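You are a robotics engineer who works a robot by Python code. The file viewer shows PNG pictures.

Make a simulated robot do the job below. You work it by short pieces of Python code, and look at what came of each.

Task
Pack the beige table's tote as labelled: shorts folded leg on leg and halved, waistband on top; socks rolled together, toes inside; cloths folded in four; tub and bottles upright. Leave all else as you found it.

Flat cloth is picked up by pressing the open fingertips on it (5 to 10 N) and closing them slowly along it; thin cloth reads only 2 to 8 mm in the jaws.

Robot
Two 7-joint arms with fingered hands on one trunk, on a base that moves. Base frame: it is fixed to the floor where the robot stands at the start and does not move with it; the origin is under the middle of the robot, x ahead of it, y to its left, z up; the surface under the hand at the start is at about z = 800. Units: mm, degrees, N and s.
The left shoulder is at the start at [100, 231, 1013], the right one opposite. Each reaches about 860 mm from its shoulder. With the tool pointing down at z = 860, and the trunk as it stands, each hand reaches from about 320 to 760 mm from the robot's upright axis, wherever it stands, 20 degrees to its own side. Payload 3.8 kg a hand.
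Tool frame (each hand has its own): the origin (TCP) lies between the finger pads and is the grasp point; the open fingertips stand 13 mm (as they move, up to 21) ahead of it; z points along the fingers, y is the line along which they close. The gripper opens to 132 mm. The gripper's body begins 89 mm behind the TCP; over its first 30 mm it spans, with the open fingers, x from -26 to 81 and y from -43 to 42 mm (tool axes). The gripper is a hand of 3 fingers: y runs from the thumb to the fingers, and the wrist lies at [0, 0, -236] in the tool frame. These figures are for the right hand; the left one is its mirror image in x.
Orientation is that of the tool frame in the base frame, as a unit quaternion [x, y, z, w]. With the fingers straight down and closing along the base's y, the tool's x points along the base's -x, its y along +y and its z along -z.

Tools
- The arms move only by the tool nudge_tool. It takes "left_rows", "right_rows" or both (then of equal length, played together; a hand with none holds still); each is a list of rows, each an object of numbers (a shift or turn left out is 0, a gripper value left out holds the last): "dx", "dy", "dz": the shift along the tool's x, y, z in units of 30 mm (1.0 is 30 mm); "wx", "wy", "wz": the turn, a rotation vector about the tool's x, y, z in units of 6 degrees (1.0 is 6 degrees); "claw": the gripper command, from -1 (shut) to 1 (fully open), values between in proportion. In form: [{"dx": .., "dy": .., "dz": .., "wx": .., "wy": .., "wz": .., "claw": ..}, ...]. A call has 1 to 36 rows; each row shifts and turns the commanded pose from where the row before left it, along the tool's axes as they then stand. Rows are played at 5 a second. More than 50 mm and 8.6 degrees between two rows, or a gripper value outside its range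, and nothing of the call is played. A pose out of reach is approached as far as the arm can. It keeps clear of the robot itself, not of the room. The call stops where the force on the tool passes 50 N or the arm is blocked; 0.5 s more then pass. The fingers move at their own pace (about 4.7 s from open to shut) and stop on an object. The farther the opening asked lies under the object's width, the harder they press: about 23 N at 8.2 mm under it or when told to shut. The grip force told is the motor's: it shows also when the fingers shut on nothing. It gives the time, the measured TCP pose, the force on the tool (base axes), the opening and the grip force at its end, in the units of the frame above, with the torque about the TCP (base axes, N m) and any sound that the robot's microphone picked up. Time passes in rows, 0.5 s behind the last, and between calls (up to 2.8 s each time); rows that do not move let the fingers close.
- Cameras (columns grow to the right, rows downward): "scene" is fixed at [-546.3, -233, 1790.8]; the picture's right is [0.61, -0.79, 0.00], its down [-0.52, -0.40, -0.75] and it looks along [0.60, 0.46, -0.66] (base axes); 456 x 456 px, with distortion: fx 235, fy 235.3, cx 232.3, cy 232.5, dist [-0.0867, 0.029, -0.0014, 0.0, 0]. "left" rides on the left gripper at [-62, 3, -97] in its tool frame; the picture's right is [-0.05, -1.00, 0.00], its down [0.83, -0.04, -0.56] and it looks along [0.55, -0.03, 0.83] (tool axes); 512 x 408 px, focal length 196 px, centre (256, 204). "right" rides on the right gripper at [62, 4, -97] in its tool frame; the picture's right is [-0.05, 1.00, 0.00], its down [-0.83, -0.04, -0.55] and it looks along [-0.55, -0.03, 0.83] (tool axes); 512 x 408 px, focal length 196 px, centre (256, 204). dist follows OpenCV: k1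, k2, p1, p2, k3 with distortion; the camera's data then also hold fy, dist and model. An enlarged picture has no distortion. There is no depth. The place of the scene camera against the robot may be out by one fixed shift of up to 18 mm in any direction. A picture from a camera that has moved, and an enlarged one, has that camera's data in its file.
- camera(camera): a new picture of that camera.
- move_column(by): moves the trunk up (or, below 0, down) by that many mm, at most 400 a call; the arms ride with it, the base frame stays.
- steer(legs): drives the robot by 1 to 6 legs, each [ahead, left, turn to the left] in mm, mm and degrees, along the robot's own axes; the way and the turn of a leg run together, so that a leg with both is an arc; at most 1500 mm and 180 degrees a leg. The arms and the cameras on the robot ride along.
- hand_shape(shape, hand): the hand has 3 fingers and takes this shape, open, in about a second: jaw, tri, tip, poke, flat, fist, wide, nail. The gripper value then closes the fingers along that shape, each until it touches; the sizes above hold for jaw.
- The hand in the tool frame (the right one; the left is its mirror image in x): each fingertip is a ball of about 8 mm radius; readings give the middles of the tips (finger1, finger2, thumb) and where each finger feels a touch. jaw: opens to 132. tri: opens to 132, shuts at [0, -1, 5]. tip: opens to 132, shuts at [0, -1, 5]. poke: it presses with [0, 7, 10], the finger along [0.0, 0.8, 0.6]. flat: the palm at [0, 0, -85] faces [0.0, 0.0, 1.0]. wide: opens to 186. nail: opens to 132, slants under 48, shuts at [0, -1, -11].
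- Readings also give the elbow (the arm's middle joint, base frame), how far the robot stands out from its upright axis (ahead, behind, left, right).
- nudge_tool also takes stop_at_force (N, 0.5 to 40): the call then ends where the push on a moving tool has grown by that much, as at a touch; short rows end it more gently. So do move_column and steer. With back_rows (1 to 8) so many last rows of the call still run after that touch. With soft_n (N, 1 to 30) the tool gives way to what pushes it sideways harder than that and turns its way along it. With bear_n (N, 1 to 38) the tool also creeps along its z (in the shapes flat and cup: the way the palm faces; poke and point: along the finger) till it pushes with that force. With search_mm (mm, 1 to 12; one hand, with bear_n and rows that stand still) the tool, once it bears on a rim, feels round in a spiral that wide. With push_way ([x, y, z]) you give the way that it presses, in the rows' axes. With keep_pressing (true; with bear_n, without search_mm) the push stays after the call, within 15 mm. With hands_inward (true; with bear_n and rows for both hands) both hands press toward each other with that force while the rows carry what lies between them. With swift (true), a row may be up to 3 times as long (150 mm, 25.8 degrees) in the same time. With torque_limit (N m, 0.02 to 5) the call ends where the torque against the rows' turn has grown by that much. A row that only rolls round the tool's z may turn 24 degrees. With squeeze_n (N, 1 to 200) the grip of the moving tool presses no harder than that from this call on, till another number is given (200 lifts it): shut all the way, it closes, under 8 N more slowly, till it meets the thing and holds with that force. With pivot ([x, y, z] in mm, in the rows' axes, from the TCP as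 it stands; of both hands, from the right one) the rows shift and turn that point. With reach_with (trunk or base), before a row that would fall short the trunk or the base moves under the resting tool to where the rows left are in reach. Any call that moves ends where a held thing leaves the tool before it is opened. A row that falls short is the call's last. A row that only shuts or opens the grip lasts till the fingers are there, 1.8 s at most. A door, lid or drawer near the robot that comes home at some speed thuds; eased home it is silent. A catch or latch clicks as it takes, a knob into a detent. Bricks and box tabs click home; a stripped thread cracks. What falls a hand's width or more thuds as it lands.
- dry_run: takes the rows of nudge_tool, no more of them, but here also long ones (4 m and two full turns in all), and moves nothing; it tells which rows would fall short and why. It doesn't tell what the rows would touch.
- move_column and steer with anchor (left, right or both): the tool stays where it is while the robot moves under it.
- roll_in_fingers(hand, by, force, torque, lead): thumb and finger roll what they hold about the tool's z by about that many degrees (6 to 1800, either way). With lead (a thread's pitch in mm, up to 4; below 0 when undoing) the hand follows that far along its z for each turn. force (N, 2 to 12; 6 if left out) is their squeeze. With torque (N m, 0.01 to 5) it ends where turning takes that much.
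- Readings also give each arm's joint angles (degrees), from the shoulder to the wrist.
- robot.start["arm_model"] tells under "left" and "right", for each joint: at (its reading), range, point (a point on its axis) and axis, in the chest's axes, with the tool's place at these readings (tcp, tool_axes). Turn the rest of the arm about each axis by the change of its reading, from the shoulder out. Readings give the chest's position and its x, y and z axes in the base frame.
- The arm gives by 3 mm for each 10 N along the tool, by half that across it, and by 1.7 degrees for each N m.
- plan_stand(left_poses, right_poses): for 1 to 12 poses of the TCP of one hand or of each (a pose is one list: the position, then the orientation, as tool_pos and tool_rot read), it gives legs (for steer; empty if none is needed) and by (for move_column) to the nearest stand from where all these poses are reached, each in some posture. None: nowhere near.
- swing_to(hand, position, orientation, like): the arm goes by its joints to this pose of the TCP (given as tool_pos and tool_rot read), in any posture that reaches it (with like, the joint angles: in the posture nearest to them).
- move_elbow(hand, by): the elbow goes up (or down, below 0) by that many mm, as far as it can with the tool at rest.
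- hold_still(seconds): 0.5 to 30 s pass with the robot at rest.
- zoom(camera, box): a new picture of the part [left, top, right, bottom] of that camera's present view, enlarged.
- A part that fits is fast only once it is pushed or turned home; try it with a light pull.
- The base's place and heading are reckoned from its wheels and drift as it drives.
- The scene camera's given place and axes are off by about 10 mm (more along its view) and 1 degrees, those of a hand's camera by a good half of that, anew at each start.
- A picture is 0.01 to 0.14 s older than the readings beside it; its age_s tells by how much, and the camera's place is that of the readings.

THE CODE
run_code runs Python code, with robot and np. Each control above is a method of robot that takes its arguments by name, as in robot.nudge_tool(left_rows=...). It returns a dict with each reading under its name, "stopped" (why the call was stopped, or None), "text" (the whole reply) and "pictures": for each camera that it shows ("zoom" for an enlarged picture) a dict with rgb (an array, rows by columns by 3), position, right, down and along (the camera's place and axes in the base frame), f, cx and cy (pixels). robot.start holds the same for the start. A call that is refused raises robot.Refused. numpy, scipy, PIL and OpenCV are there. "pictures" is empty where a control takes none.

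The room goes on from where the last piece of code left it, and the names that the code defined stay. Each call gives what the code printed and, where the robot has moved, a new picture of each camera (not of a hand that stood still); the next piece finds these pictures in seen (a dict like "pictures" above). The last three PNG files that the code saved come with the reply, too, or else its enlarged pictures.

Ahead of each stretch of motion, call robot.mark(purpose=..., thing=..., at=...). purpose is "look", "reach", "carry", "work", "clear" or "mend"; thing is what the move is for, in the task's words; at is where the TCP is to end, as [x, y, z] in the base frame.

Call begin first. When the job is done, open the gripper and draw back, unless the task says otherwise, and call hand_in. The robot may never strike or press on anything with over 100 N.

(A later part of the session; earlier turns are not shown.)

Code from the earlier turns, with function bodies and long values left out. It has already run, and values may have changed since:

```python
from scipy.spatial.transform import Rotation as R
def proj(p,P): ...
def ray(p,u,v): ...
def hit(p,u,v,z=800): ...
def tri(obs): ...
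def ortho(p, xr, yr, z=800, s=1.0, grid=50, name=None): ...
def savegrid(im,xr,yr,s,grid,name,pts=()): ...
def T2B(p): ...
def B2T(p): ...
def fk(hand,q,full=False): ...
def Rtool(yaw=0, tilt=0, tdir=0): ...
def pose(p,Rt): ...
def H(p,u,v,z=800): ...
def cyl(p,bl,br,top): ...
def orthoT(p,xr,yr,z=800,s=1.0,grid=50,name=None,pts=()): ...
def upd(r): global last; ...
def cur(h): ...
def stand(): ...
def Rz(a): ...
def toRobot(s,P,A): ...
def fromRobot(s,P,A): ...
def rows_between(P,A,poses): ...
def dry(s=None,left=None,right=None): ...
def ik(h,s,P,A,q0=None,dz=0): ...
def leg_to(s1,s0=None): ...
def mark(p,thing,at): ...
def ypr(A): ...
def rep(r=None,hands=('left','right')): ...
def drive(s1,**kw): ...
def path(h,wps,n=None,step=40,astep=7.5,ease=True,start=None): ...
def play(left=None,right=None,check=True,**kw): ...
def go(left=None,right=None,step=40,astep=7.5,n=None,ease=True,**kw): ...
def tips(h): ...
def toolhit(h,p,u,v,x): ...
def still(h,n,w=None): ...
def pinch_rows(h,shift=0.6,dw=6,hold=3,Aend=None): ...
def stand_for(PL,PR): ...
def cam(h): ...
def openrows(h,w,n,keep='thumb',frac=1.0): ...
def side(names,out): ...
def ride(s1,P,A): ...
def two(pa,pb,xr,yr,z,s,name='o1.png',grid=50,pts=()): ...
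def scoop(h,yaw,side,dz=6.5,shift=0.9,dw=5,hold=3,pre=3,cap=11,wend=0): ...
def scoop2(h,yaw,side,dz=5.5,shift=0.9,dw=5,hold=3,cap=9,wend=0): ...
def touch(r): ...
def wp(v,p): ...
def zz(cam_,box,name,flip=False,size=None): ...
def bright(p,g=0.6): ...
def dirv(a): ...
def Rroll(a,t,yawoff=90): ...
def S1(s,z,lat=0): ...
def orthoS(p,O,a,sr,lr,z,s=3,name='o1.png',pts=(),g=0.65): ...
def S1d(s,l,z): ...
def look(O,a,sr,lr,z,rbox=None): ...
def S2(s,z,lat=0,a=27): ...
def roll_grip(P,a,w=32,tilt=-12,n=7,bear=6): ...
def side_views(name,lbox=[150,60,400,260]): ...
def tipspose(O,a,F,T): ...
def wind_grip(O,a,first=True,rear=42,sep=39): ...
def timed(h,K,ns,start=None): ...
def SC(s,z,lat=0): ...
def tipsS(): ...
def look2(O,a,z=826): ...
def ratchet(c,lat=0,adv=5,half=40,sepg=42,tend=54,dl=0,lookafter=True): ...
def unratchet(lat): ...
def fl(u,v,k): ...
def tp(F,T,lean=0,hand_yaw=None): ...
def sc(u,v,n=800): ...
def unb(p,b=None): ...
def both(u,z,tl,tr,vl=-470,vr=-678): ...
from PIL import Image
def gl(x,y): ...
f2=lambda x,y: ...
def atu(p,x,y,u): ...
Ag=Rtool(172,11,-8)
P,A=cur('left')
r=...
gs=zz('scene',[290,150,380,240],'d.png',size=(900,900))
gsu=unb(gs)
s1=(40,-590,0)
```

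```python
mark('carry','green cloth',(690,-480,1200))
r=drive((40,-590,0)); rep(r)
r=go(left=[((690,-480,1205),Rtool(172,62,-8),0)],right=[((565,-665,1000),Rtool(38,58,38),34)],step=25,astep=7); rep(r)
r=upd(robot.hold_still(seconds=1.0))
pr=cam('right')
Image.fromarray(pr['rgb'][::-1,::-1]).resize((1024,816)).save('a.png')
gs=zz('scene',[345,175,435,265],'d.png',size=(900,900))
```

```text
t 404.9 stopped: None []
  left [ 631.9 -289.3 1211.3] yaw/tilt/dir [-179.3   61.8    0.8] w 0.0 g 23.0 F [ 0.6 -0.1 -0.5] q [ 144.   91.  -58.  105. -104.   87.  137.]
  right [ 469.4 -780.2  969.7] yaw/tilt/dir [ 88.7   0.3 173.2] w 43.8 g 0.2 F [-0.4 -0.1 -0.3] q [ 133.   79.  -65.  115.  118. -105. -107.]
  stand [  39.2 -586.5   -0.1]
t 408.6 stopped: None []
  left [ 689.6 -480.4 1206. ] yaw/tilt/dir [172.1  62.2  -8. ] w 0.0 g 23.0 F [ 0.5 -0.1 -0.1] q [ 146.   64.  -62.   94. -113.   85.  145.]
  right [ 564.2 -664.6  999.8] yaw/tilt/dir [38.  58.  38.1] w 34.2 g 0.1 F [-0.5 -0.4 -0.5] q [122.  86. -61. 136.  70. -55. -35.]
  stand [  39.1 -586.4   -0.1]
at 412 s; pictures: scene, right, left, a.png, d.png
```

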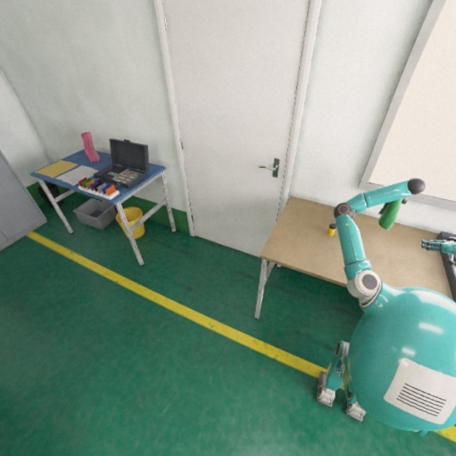

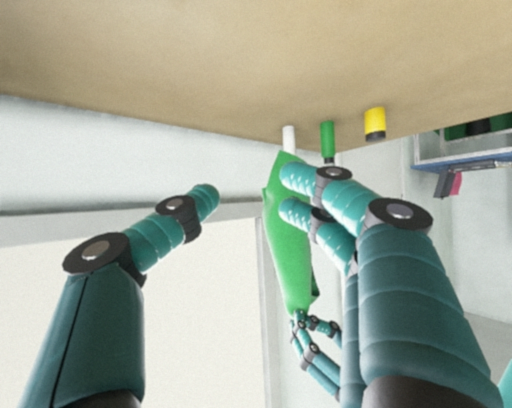

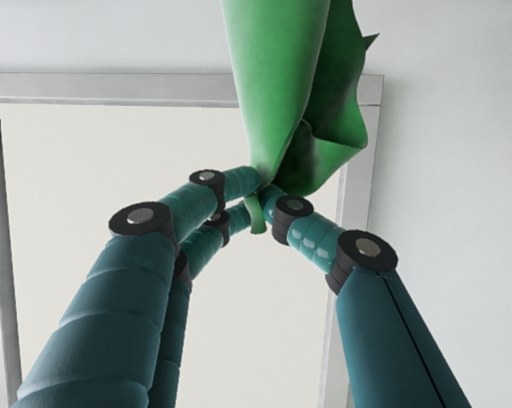

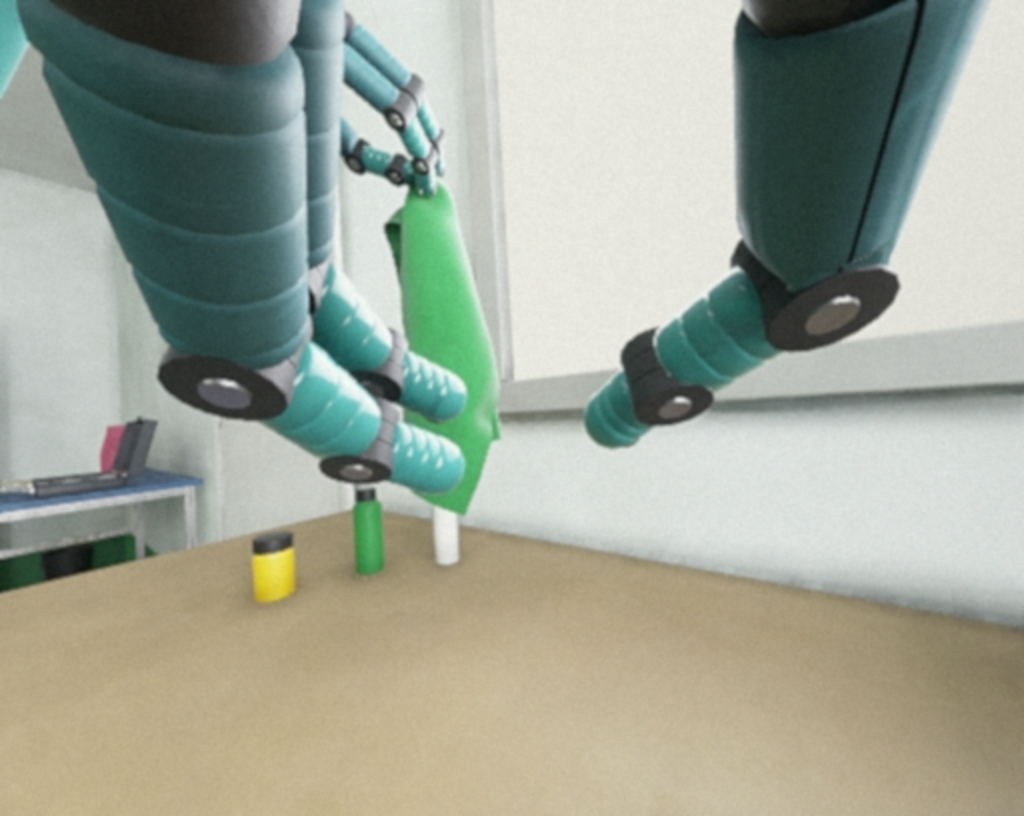

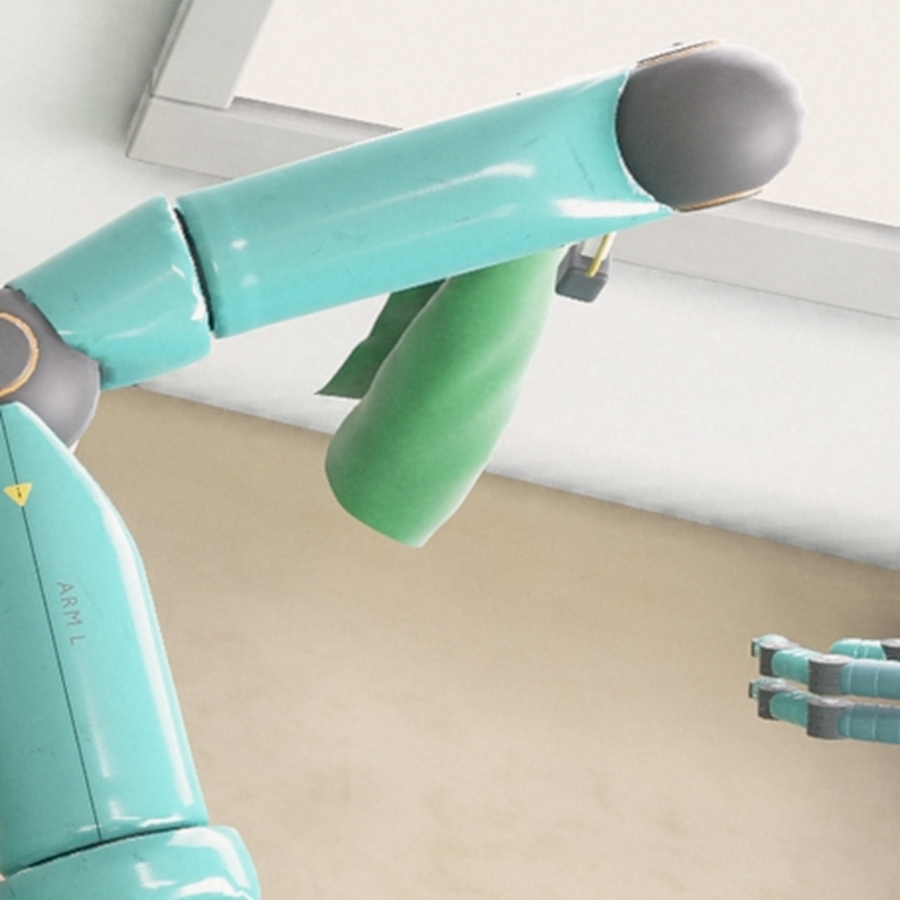

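```python
g1=zz('right',[235,140,335,220],'a.png',flip=True,size=(1024,816))
gs=zz('scene',[370,200,405,235],'b.png',size=(800,800))
g2=zz('left',[200,0,420,176],'c.png',flip=True,size=(1024,816))
```

```text
at 418 s; pictures: a.png, b.png, c.png
```

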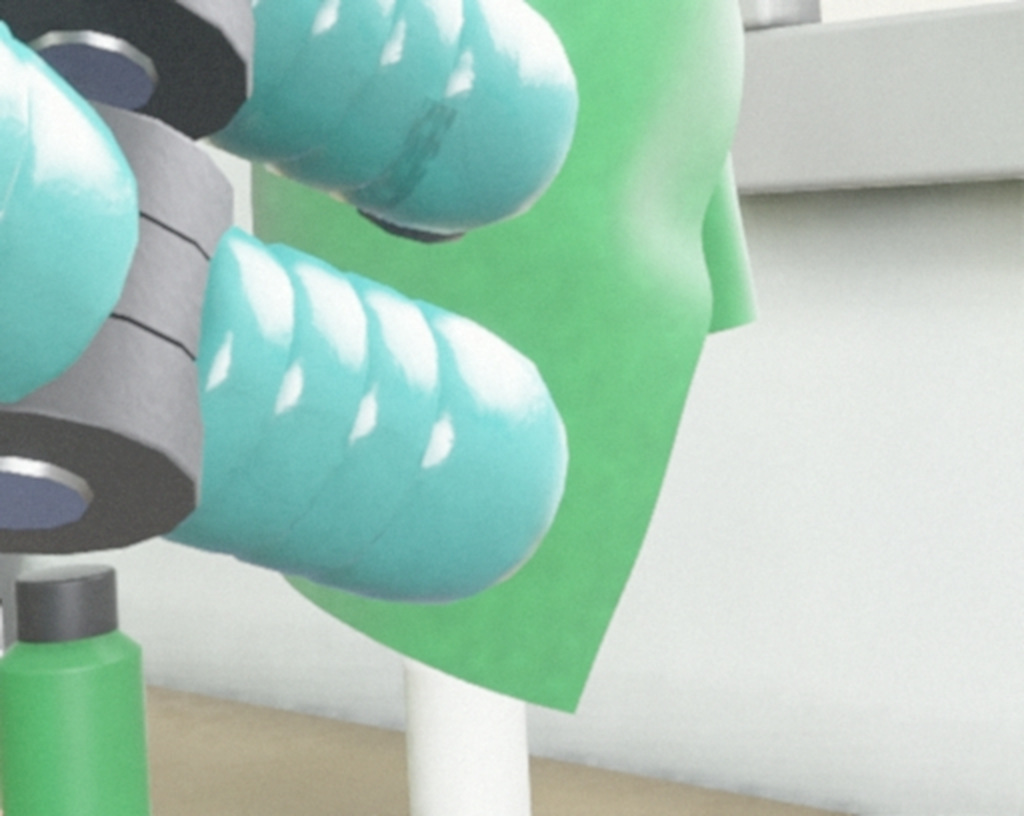

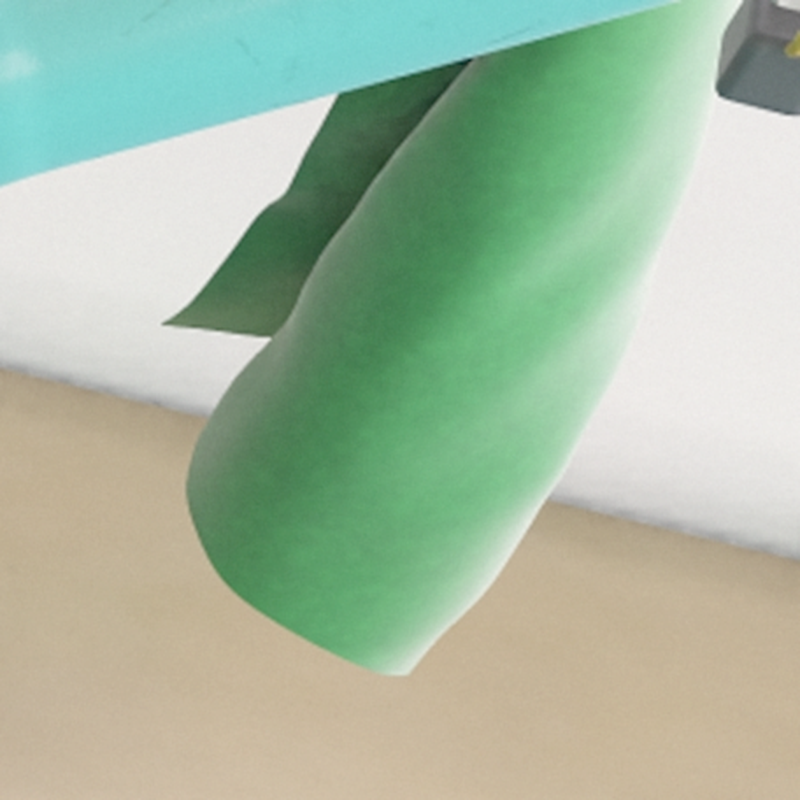

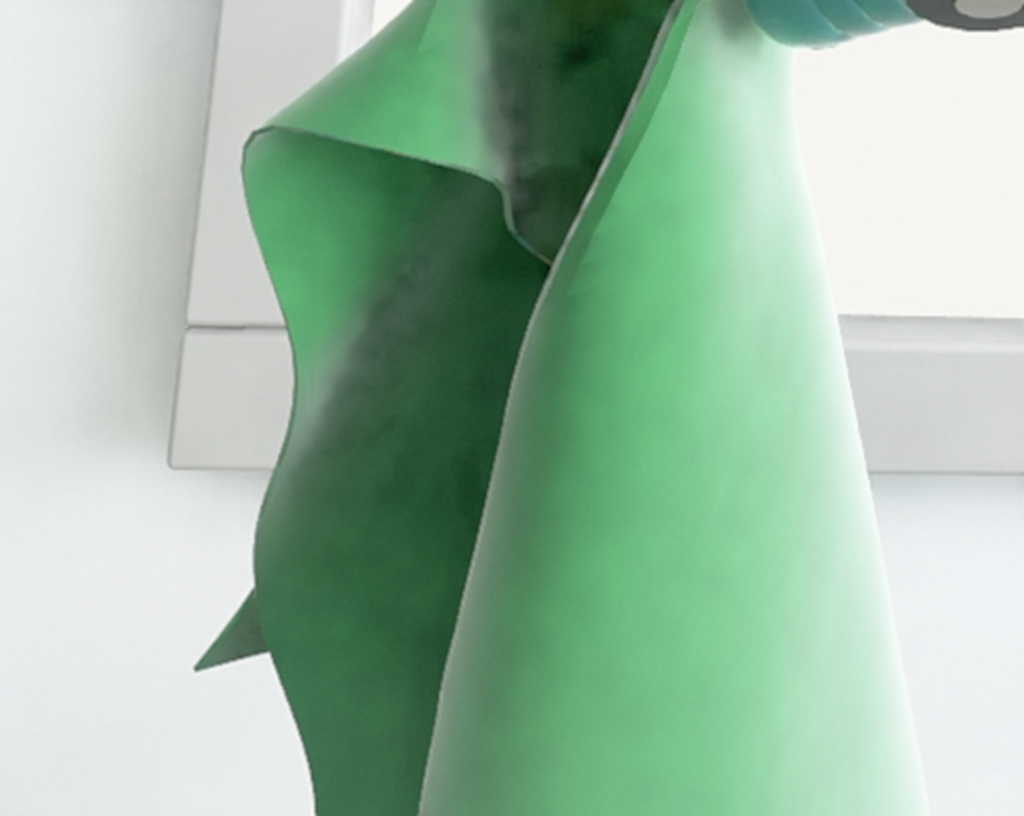

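```python
gh=zz('scene',[410,225,445,260],'b.png',size=(800,800)); ghu=unb(gh)
for t in tips('right'): print(t, proj(ghu,T2B(t))*800/456)
gsu=unb(gs)
X,e=tri([(g1,*f2(575,712)),(gsu,*sc(408,675))]); print(B2T(X),e)
def match(pa,qa,pb,poly):
    best=None
    for (a,b) in zip(poly[:-1],poly[1:]):
        for s in np.linspace(0,1,30):
            q=np.array(a)*(1-s)+np.array(b)*s
            X,e=tri([(pa,*qa),(pb,*q)])
            if best is None or e[0]<best[1]: best=(B2T(X),e[0],q)
    return best
hemS=[sc(*q) for q in [(408,675),(360,667),(300,635),(222,578),(188,500)]]
for q in [(490,695),(400,660),(290,580)]: print(match(g1,f2(*q),gsu,hemS))
hemS2=[sc(*q) for q in [(408,675),(440,635),(490,585),(550,490),(620,350)]]
for q in [(610,625),(660,490),(710,310)]: print(match(g1,f2(*q),gsu,hemS2))
```

```text
[ 547.9 -646.1  986.6] [268.8 473.6]
[ 557.6 -638.1 1007.8] [272.8 374.1]
[ 582.3 -683.7  997.5] [456.2 396.3]
[ 700.5 -514.5  925. ] [0.6720651038102451, 0.6720651038104007]
(array([ 694.9, -501.7,  927.6]), 0.6817169468443628, array([205.2, 380.2]))
(array([ 680.8, -497.5,  936.2]), 1.3592201569467082, array([205.2, 380.2]))
(array([ 669.5, -485.2,  948.2]), 0.0031156978679360366, array([186.3, 370.1]))
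(array([ 705.4, -517.8,  937.3]), 0.06531497882660185, array([250.8, 361.9]))
(array([ 711.7, -524. ,  957.9]), 0.10772703496579317, array([285.2, 324.1]))
(array([ 721.9, -527.3,  985.4]), 0.2286093992266688, array([319. , 268.3]))
at 421 s; pictures: b.png
```

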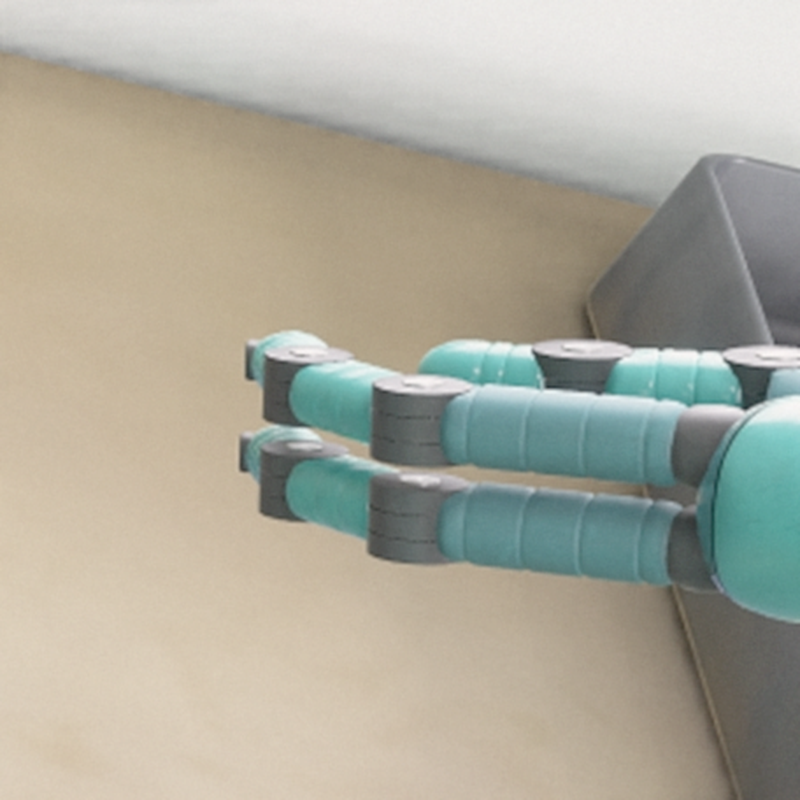

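```python
X,e=tri([(g1,*f2(575,712)),(gsu,*sc(408-9,675+19))]); Cg=B2T(X); print(Cg,e)
PL,AL=cur('left')
for rot,Pn,tl in [(-40,(630,-480,1215),52),(-55,(630,-480,1215),55),(-65,(630,-490,1215),58)]:
    Pn=np.array(Pn,float); Rr_=R.from_euler('z',rot,degrees=True).as_matrix()
    An=Rr_@AL; Cn=Pn+Rr_@(Cg-PL); az=137+rot
    print(rot,Cn,'L',ik('left',stand(),Pn,An)[0].round(),dry(None,left=[(Pn,An)])[:60])
    Pg=Cn+[0,0,20]; Ag=Rtool(az,tl,az)
    print('   R',ik('right',stand(),Pg,Ag)[0].round(),dry(None,right=[(Pg-60*Ag[:,2],Ag),(Pg,Ag)])[:160])
print([ (j['range']) for j in robot.start['arm_model']['left']['joints']] if 'joints' in robot.start['arm_model']['left'] else robot.start['arm_model']['left'])
```

```text
[ 698.4 -514.6  922.9] [2.055123164169125, 2.0551231641690975]
-40 [ 614.5 -512.2  932.3] L [130.  73. -40.  92. -81.  73. 102.] every row is in reach
left fingertips at the last pose, as n
   R [ 116.   48.  -56.   78.  121.  -68. -133.] every row is in reach
right fingertips at the last pose, as now bent (base frame): [[688.0, -380.0, 940.0], [683.0, -367.0, 959.0], [734.0, -358.0, 951.0]]
-55 [ 606.7 -507.1  932.3] L [126.  68. -33.  81. -70.  79.  82.] every row is in reach
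left fingertips at the last pose, as n
   R [ 112.   53.  -55.   95.  107.  -53. -109.] every row is in reach
right fingertips at the last pose, as now bent (base frame): [[677.0, -370.0, 940.0], [676.0, -357.0, 960.0], [727.0, -361.0, 951.0]]
-65 [ 602.4 -512.6  932.3] L [127.  64. -33.  71. -64.  84.  70.] every row is in reach
left fingertips at the last pose, as n
   R [112.  58. -58. 105.  93. -45. -88.] every row is in reach
right fingertips at the last pose, as now bent (base frame): [[674.0, -371.0, 939.0], [675.0, -359.0, 960.0], [725.0, -372.0, 951.0]]
{'at': [154.17, 74.1, -88.82, 99.49, -58.34, 101.96, -30.35], 'range': [[-66.0, 170.0], [-23.0, 147.0], [-147.0, 147.0], [2.0, 144.0], [-164.0, 164.0], [-115.0, 115.0], [-172.0, 172.0]], 'point': [[20.0, 173.9, 0.0], [28.9, 231.5, 37.0], [51.9, 294.8, 106.4], [115.8, 420.6, 285.0], [153.3, 355.6, 350.7], [214.5, 184.6, 440.1], [244.3, 184.7, 393.9]], 'axis': [[0.0, -0.9553, -0.2955], [-0.9001, -0.1288, 0.4163], [-0.2379, -0.6552, -0.7171], [0.9074, 0.1134, -0.4046], [-0.3024, 0.8448, -0.4415], [0.7246, 0.5047, 0.4693], [-0.5432, -0.0009, 0.8396]], 'slides': [False, False, False, False, False, False, False], 'tcp': [342.8, 184.9, 241.6], 'tool_axes': [[-0.8396, 0.0007, -0.5432], [0.0001, 1.0, 0.0012], [0.5432, 0.0009, -0.8396]]}
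at 428 s; pictures: scene
```

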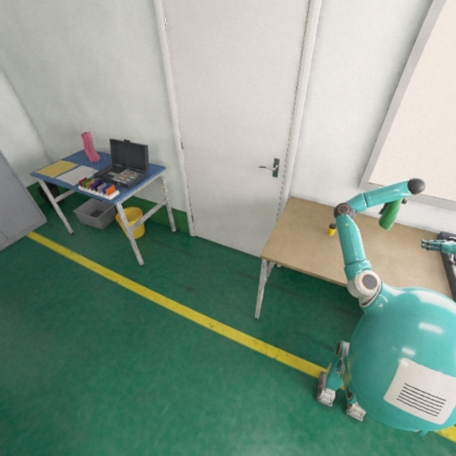

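```python
rot=-52; Pn=np.array([630,-480,1215.]); Rr_=R.from_euler('z',rot,degrees=True).as_matrix(); An=Rr_@AL; Cn=Pn+Rr_@(Cg-PL); print(Cn)
mark('reach','green cloth',Cn+[0,0,20])
r=go(left=[(Pn,An,0)],right=[((598,-590,965),Rtool(85,55,85),34)],step=20,astep=5); rep(r)
r=upd(robot.hold_still(seconds=1.0))
g1=zz('right',[176,110,336,238],'a.png',flip=True,size=(1024,816))
gs=zz('scene',[378,212,428,262],'b.png',size=(800,800))
```

```text
[ 608.2 -508.3  932.3]
t 430.9 stopped: None []
  left [ 629.2 -480.8 1215.3] yaw/tilt/dir [119.8  61.9 -60.3] w 0.0 g 23.3 F [ 0.6 -0.4 -0.4] q [130.  73. -43.  84. -66.  72.  84.]
  right [ 598.1 -589.9  965.7] yaw/tilt/dir [84.8 54.9 84.6] w 34.6 g 0.1 F [-0.5 -0.8 -0.4] q [ 111.   67.  -56.   99.  121.  -56. -121.]
  stand [  39.1 -586.4   -0.1]
at 432 s; pictures: scene, right, left, a.png, b.png
```

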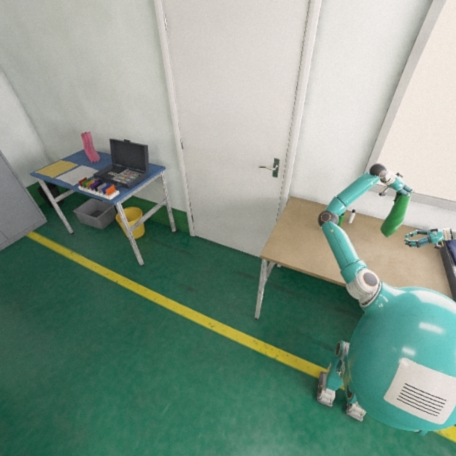

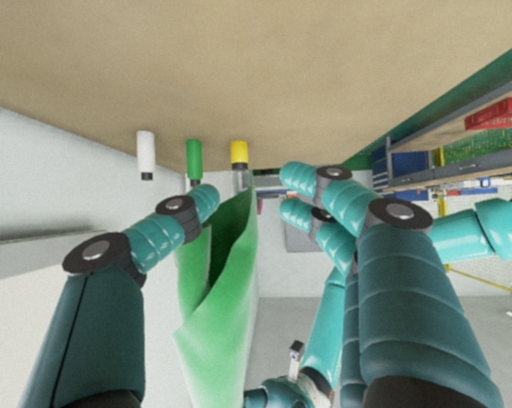

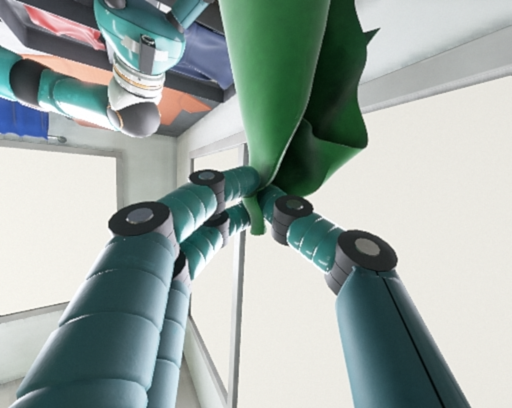

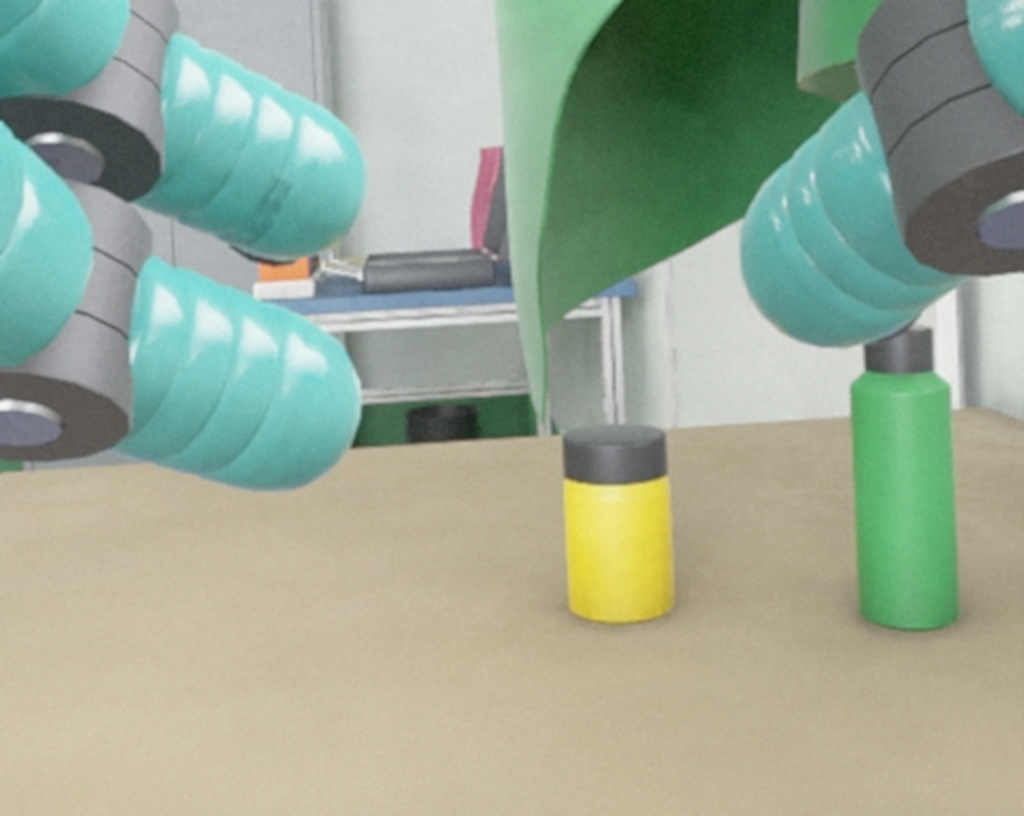

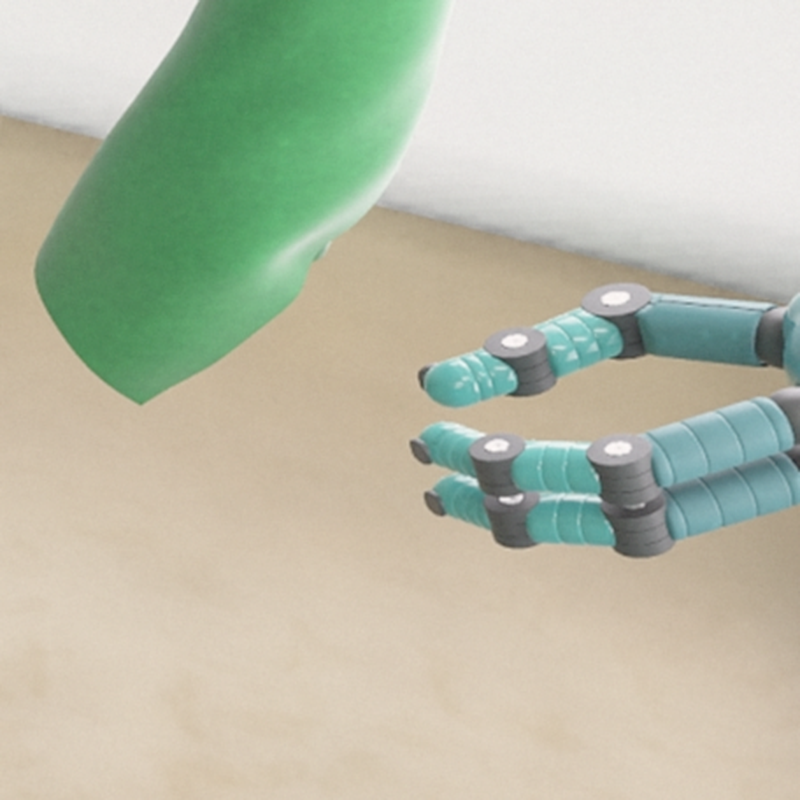

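```python
gsu=unb(gs)
pred=np.array([proj(gsu,T2B(t))*800/456 for t in tips('right')]); print(pred)
obs=np.array([[455,497],[443,443],[450,385]]); d=(pred-obs).mean(0); print(d)
for a,b in [((545,430),(141,404))]:
    X,e=tri([(g1,*f2(*a)),(gsu,*sc(*(np.array(b)+d)))]); Cg=B2T(X); print(Cg,e)
hemS2=[sc(*(np.array(q)+d)) for q in [(141,404),(220,360),(295,298),(312,258)]]
for q in [(543,330),(545,220),(558,130),(585,55)]: print(match(g1,f2(*q),gsu,hemS2))
hemS=[sc(*(np.array(q)+d)) for q in [(141,404),(85,365),(45,305),(35,265)]]
for q in [(530,375),(520,320)]: print(match(g1,f2(*q),gsu,hemS))
```

```text
[[443.9 511.5]
 [428.6 456.8]
 [445.  400.3]]
[-10.2  14.5]
[ 612.5 -500.7  930.4] [0.7640755944742003, 0.7640755944742992]
(array([ 611.8, -510.4,  948.6]), 0.1570397721910191, array([104.1, 222.1]))
(array([ 611.8, -517.9,  966.2]), 0.03658694206230213, array([129.9, 204.9]))
(array([ 613.4, -522.6,  979.3]), 0.10879510569435874, array([147.6, 190.3]))
(array([ 617. , -527.1,  989.7]), 0.09747396614336618, array([163. , 176.6]))
(array([ 613.2, -482.9,  937.6]), 0.044157462725569946, array([ 49.3, 220.9]))
(array([ 613. , -471.9,  946.2]), 0.136988020798461, array([ 36.4, 206.9]))
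at 432 s; pictures: none, as the robot has not moved
```

```python
Ag=Rtool(88,55,88); Pg=np.array([612,-496.5,952.5])
mark('reach','green cloth',Pg)
r=go(right=[((609,-535,955),Ag,28),(Pg,Ag,26)],step=18); rep(r,('right',))
g1=zz('right',[156,110,356,270],'a.png',flip=True,size=(800,640))
gs=zz('scene',[383,222,413,252],'b.png',size=(640,640))
side(['a.png','b.png'],'c.png')
```

```text
t 434.3 stopped: None []
  right [ 611.9 -496.8  951.8] yaw/tilt/dir [88.3 55.2 88.5] w 27.6 g 0.1 F [-0.4 -0.8 -0.5] q [ 116.   52.  -61.   88.  118.  -53. -121.]
  stand [  39.1 -586.4   -0.1]
at 436 s; pictures: scene, right, c.png
```

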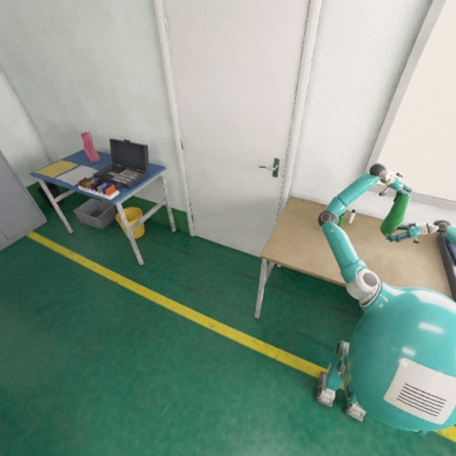

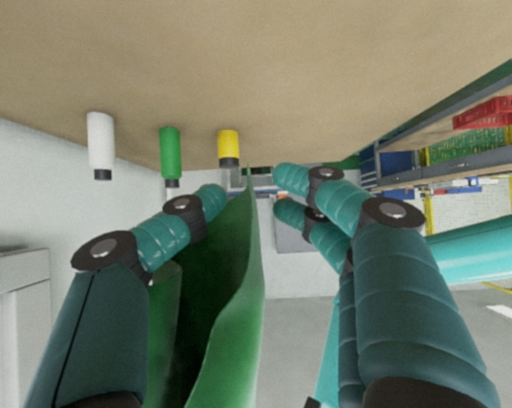

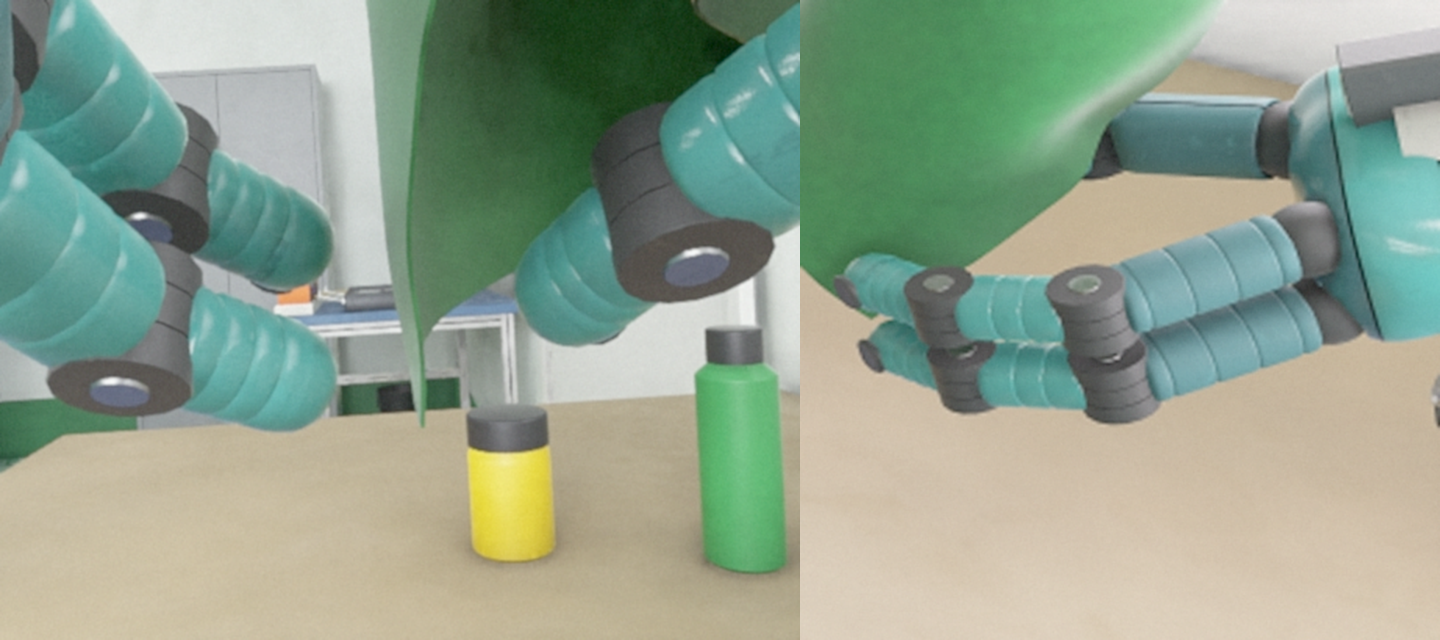

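```python
r=play(right=timed('right',[(Pg,Ag,0),(Pg,Ag,0)],[4,3])); rep(r,('right',))
g1=zz('right',[156,110,356,270],'a.png',flip=True,size=(800,640))
mark('work','green cloth',(650,-600,1190))
r=go(left=[((622,-440,1150),Rtool(115,60,-65),0),((610,-425,1075),Rtool(110,58,-70),0)],
     right=[((625,-560,1040),Rtool(90,45,55),0),((655,-595,1190),Rtool(90,55,0),0)],step=25,astep=6); rep(r)
gs=zz('scene',[370,170,450,250],'b.png',size=(640,640))
side(['a.png','b.png'],'c.png')
```

```text
t 442.1 stopped: None []
  right [ 611.7 -496.3  953. ] yaw/tilt/dir [87.7 54.8 87.7] w 0.0 g 0.1 F [-0.3 -0.6 -0.5] q [ 117.   52.  -62.   88.  117.  -53. -120.]
  stand [  39.1 -586.4   -0.1]
t 446.6 stopped: None []
  left [ 610.4 -424.7 1074.6] yaw/tilt/dir [110.2  58.  -69.8] w 0.0 g 23.0 F [ 0.8 -0.6 -0.2] q [105.  85. -37.  96. -53.  67.  63.]
  right [ 655.1 -595.1 1189.2] yaw/tilt/dir [90.3 55.3 -0. ] w 0.0 g 22.7 F [-0.6  0.  -0.5] q [ 158.   46.  -74.   85.   72.  -93. -110.]
  stand [  39.2 -586.4   -0.1]
at 447 s; pictures: scene, right, left, c.png
```

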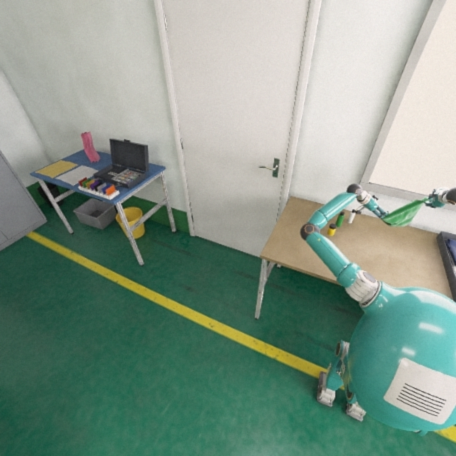

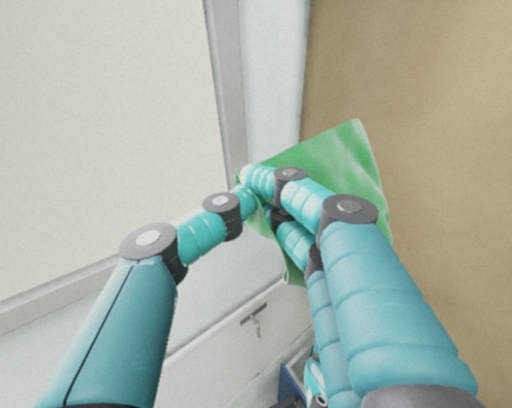

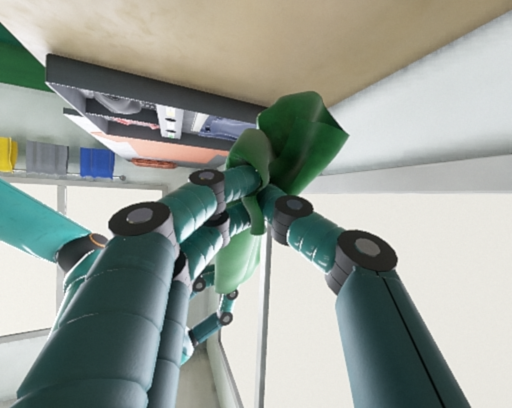

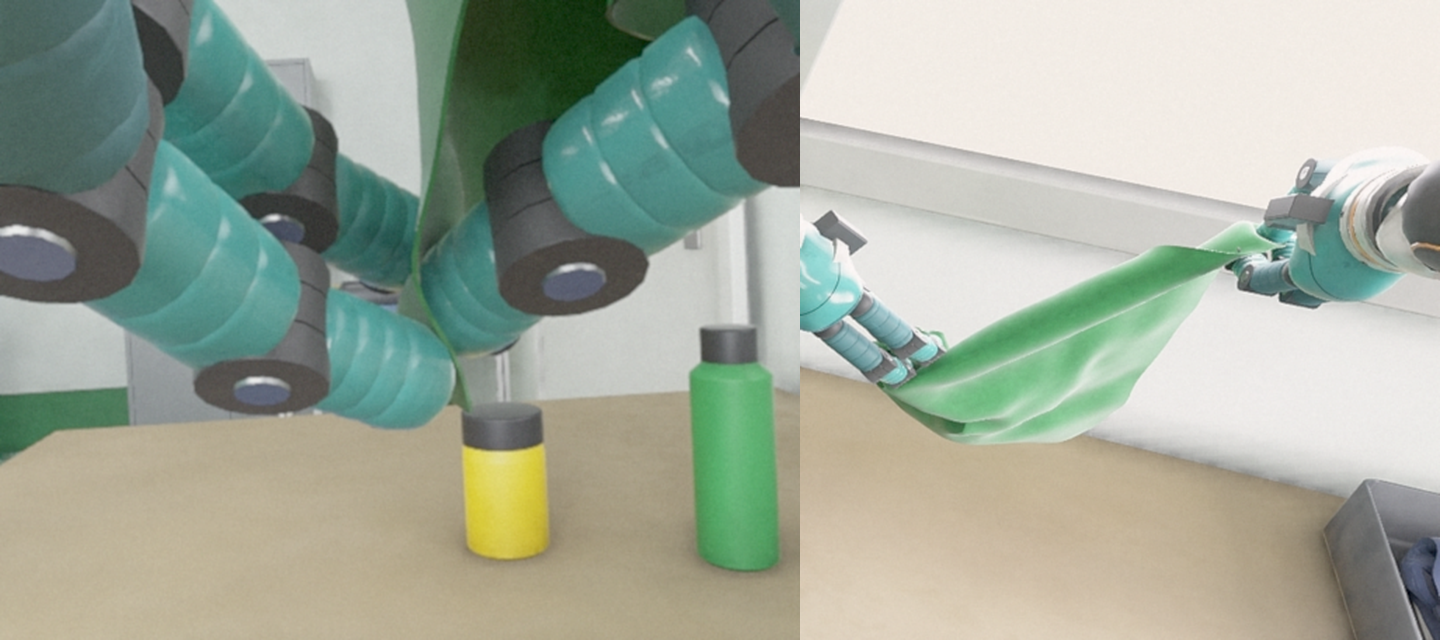

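```python
mark('reach','green cloth',(600,-430,985))
P,A=cur('left')
rows=timed('left',[(P,A,22),(P+[-6,6,-12],A,32)],[4,2])
rows+=path('left',[((598,-430,985),Rtool(112,55,-68),32)],n=5,start=rows[-1][:2]); rows=[(p,a,32 if i>=6 else w) for i,(p,a,w) in enumerate(rows)]
r=play(left=rows); r=upd(robot.hold_still(seconds=1.5)); rep(r)
pl=cam('left'); Image.fromarray(pl['rgb'][::-1,::-1]).resize((1024,816)).save('a.png')
gs=zz('scene',[375,175,455,255],'b.png',size=(900,900))
```

```text
t 452.9 stopped: None []
  left [ 597.9 -430.1  985.7] yaw/tilt/dir [112.   55.1 -68.1] w 31.6 g 0.1 F [ 0.6 -0.6 -0.3] q [ 95.  90. -40. 108. -55.  55.  62.]
  right [ 654.8 -595.  1189.2] yaw/tilt/dir [90.1 55.4 -0. ] w 0.0 g 22.4 F [-0.4 -0.3 -0.4] q [ 158.   46.  -74.   85.   72.  -93. -110.]
  stand [  39.1 -586.4   -0.1]
at 455 s; pictures: scene, left, a.png, b.png
```

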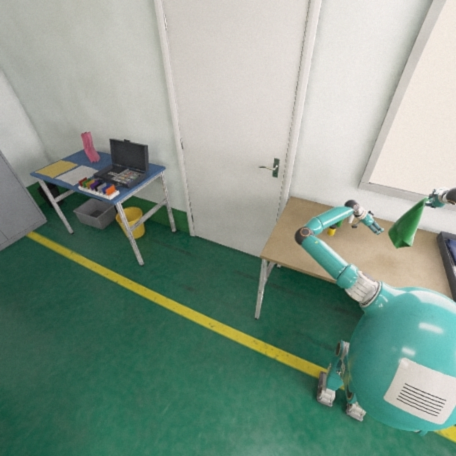

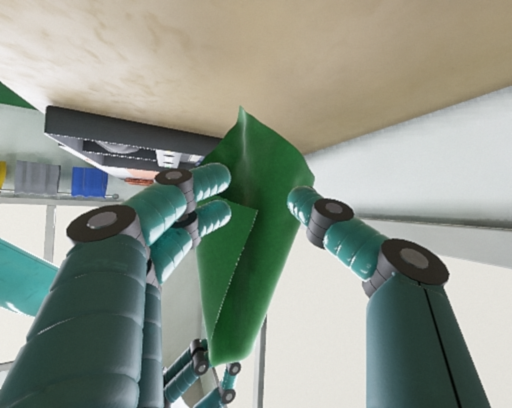

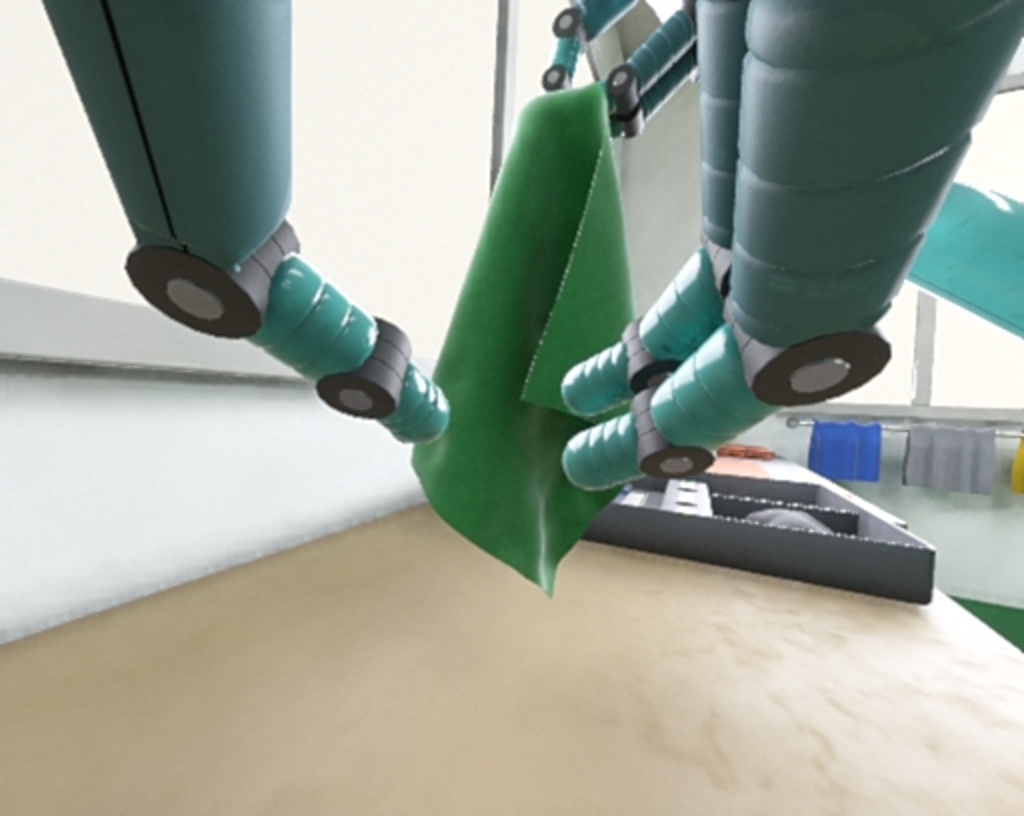

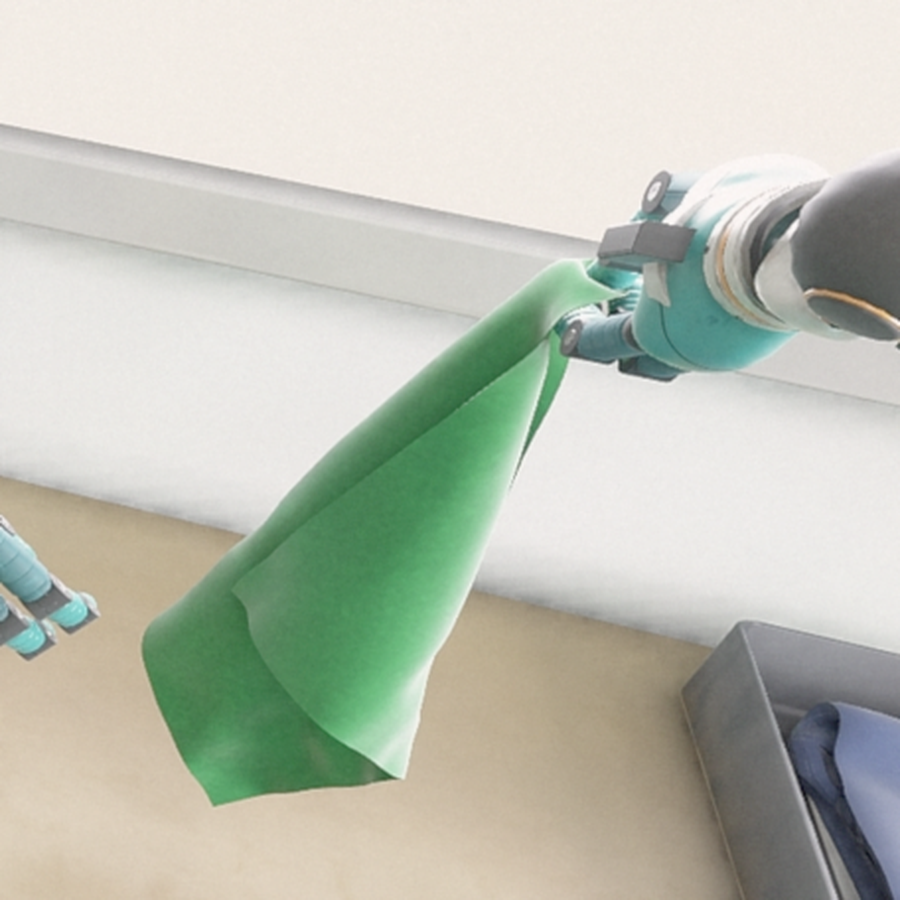

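```python
g1=zz('left',[180,160,320,272],'a.png',flip=True,size=(1024,816))
gs=zz('scene',[375,212,417,254],'b.png',size=(900,900))
gsu=unb(gs)
print(np.array([proj(gsu,T2B(t))*900/456 for t in tips('left')]))
```

```text
[[ 52.3 455.6]
 [131.1 403.9]
 [ 14.4 309.9]]
at 459 s; pictures: a.png, b.png
```

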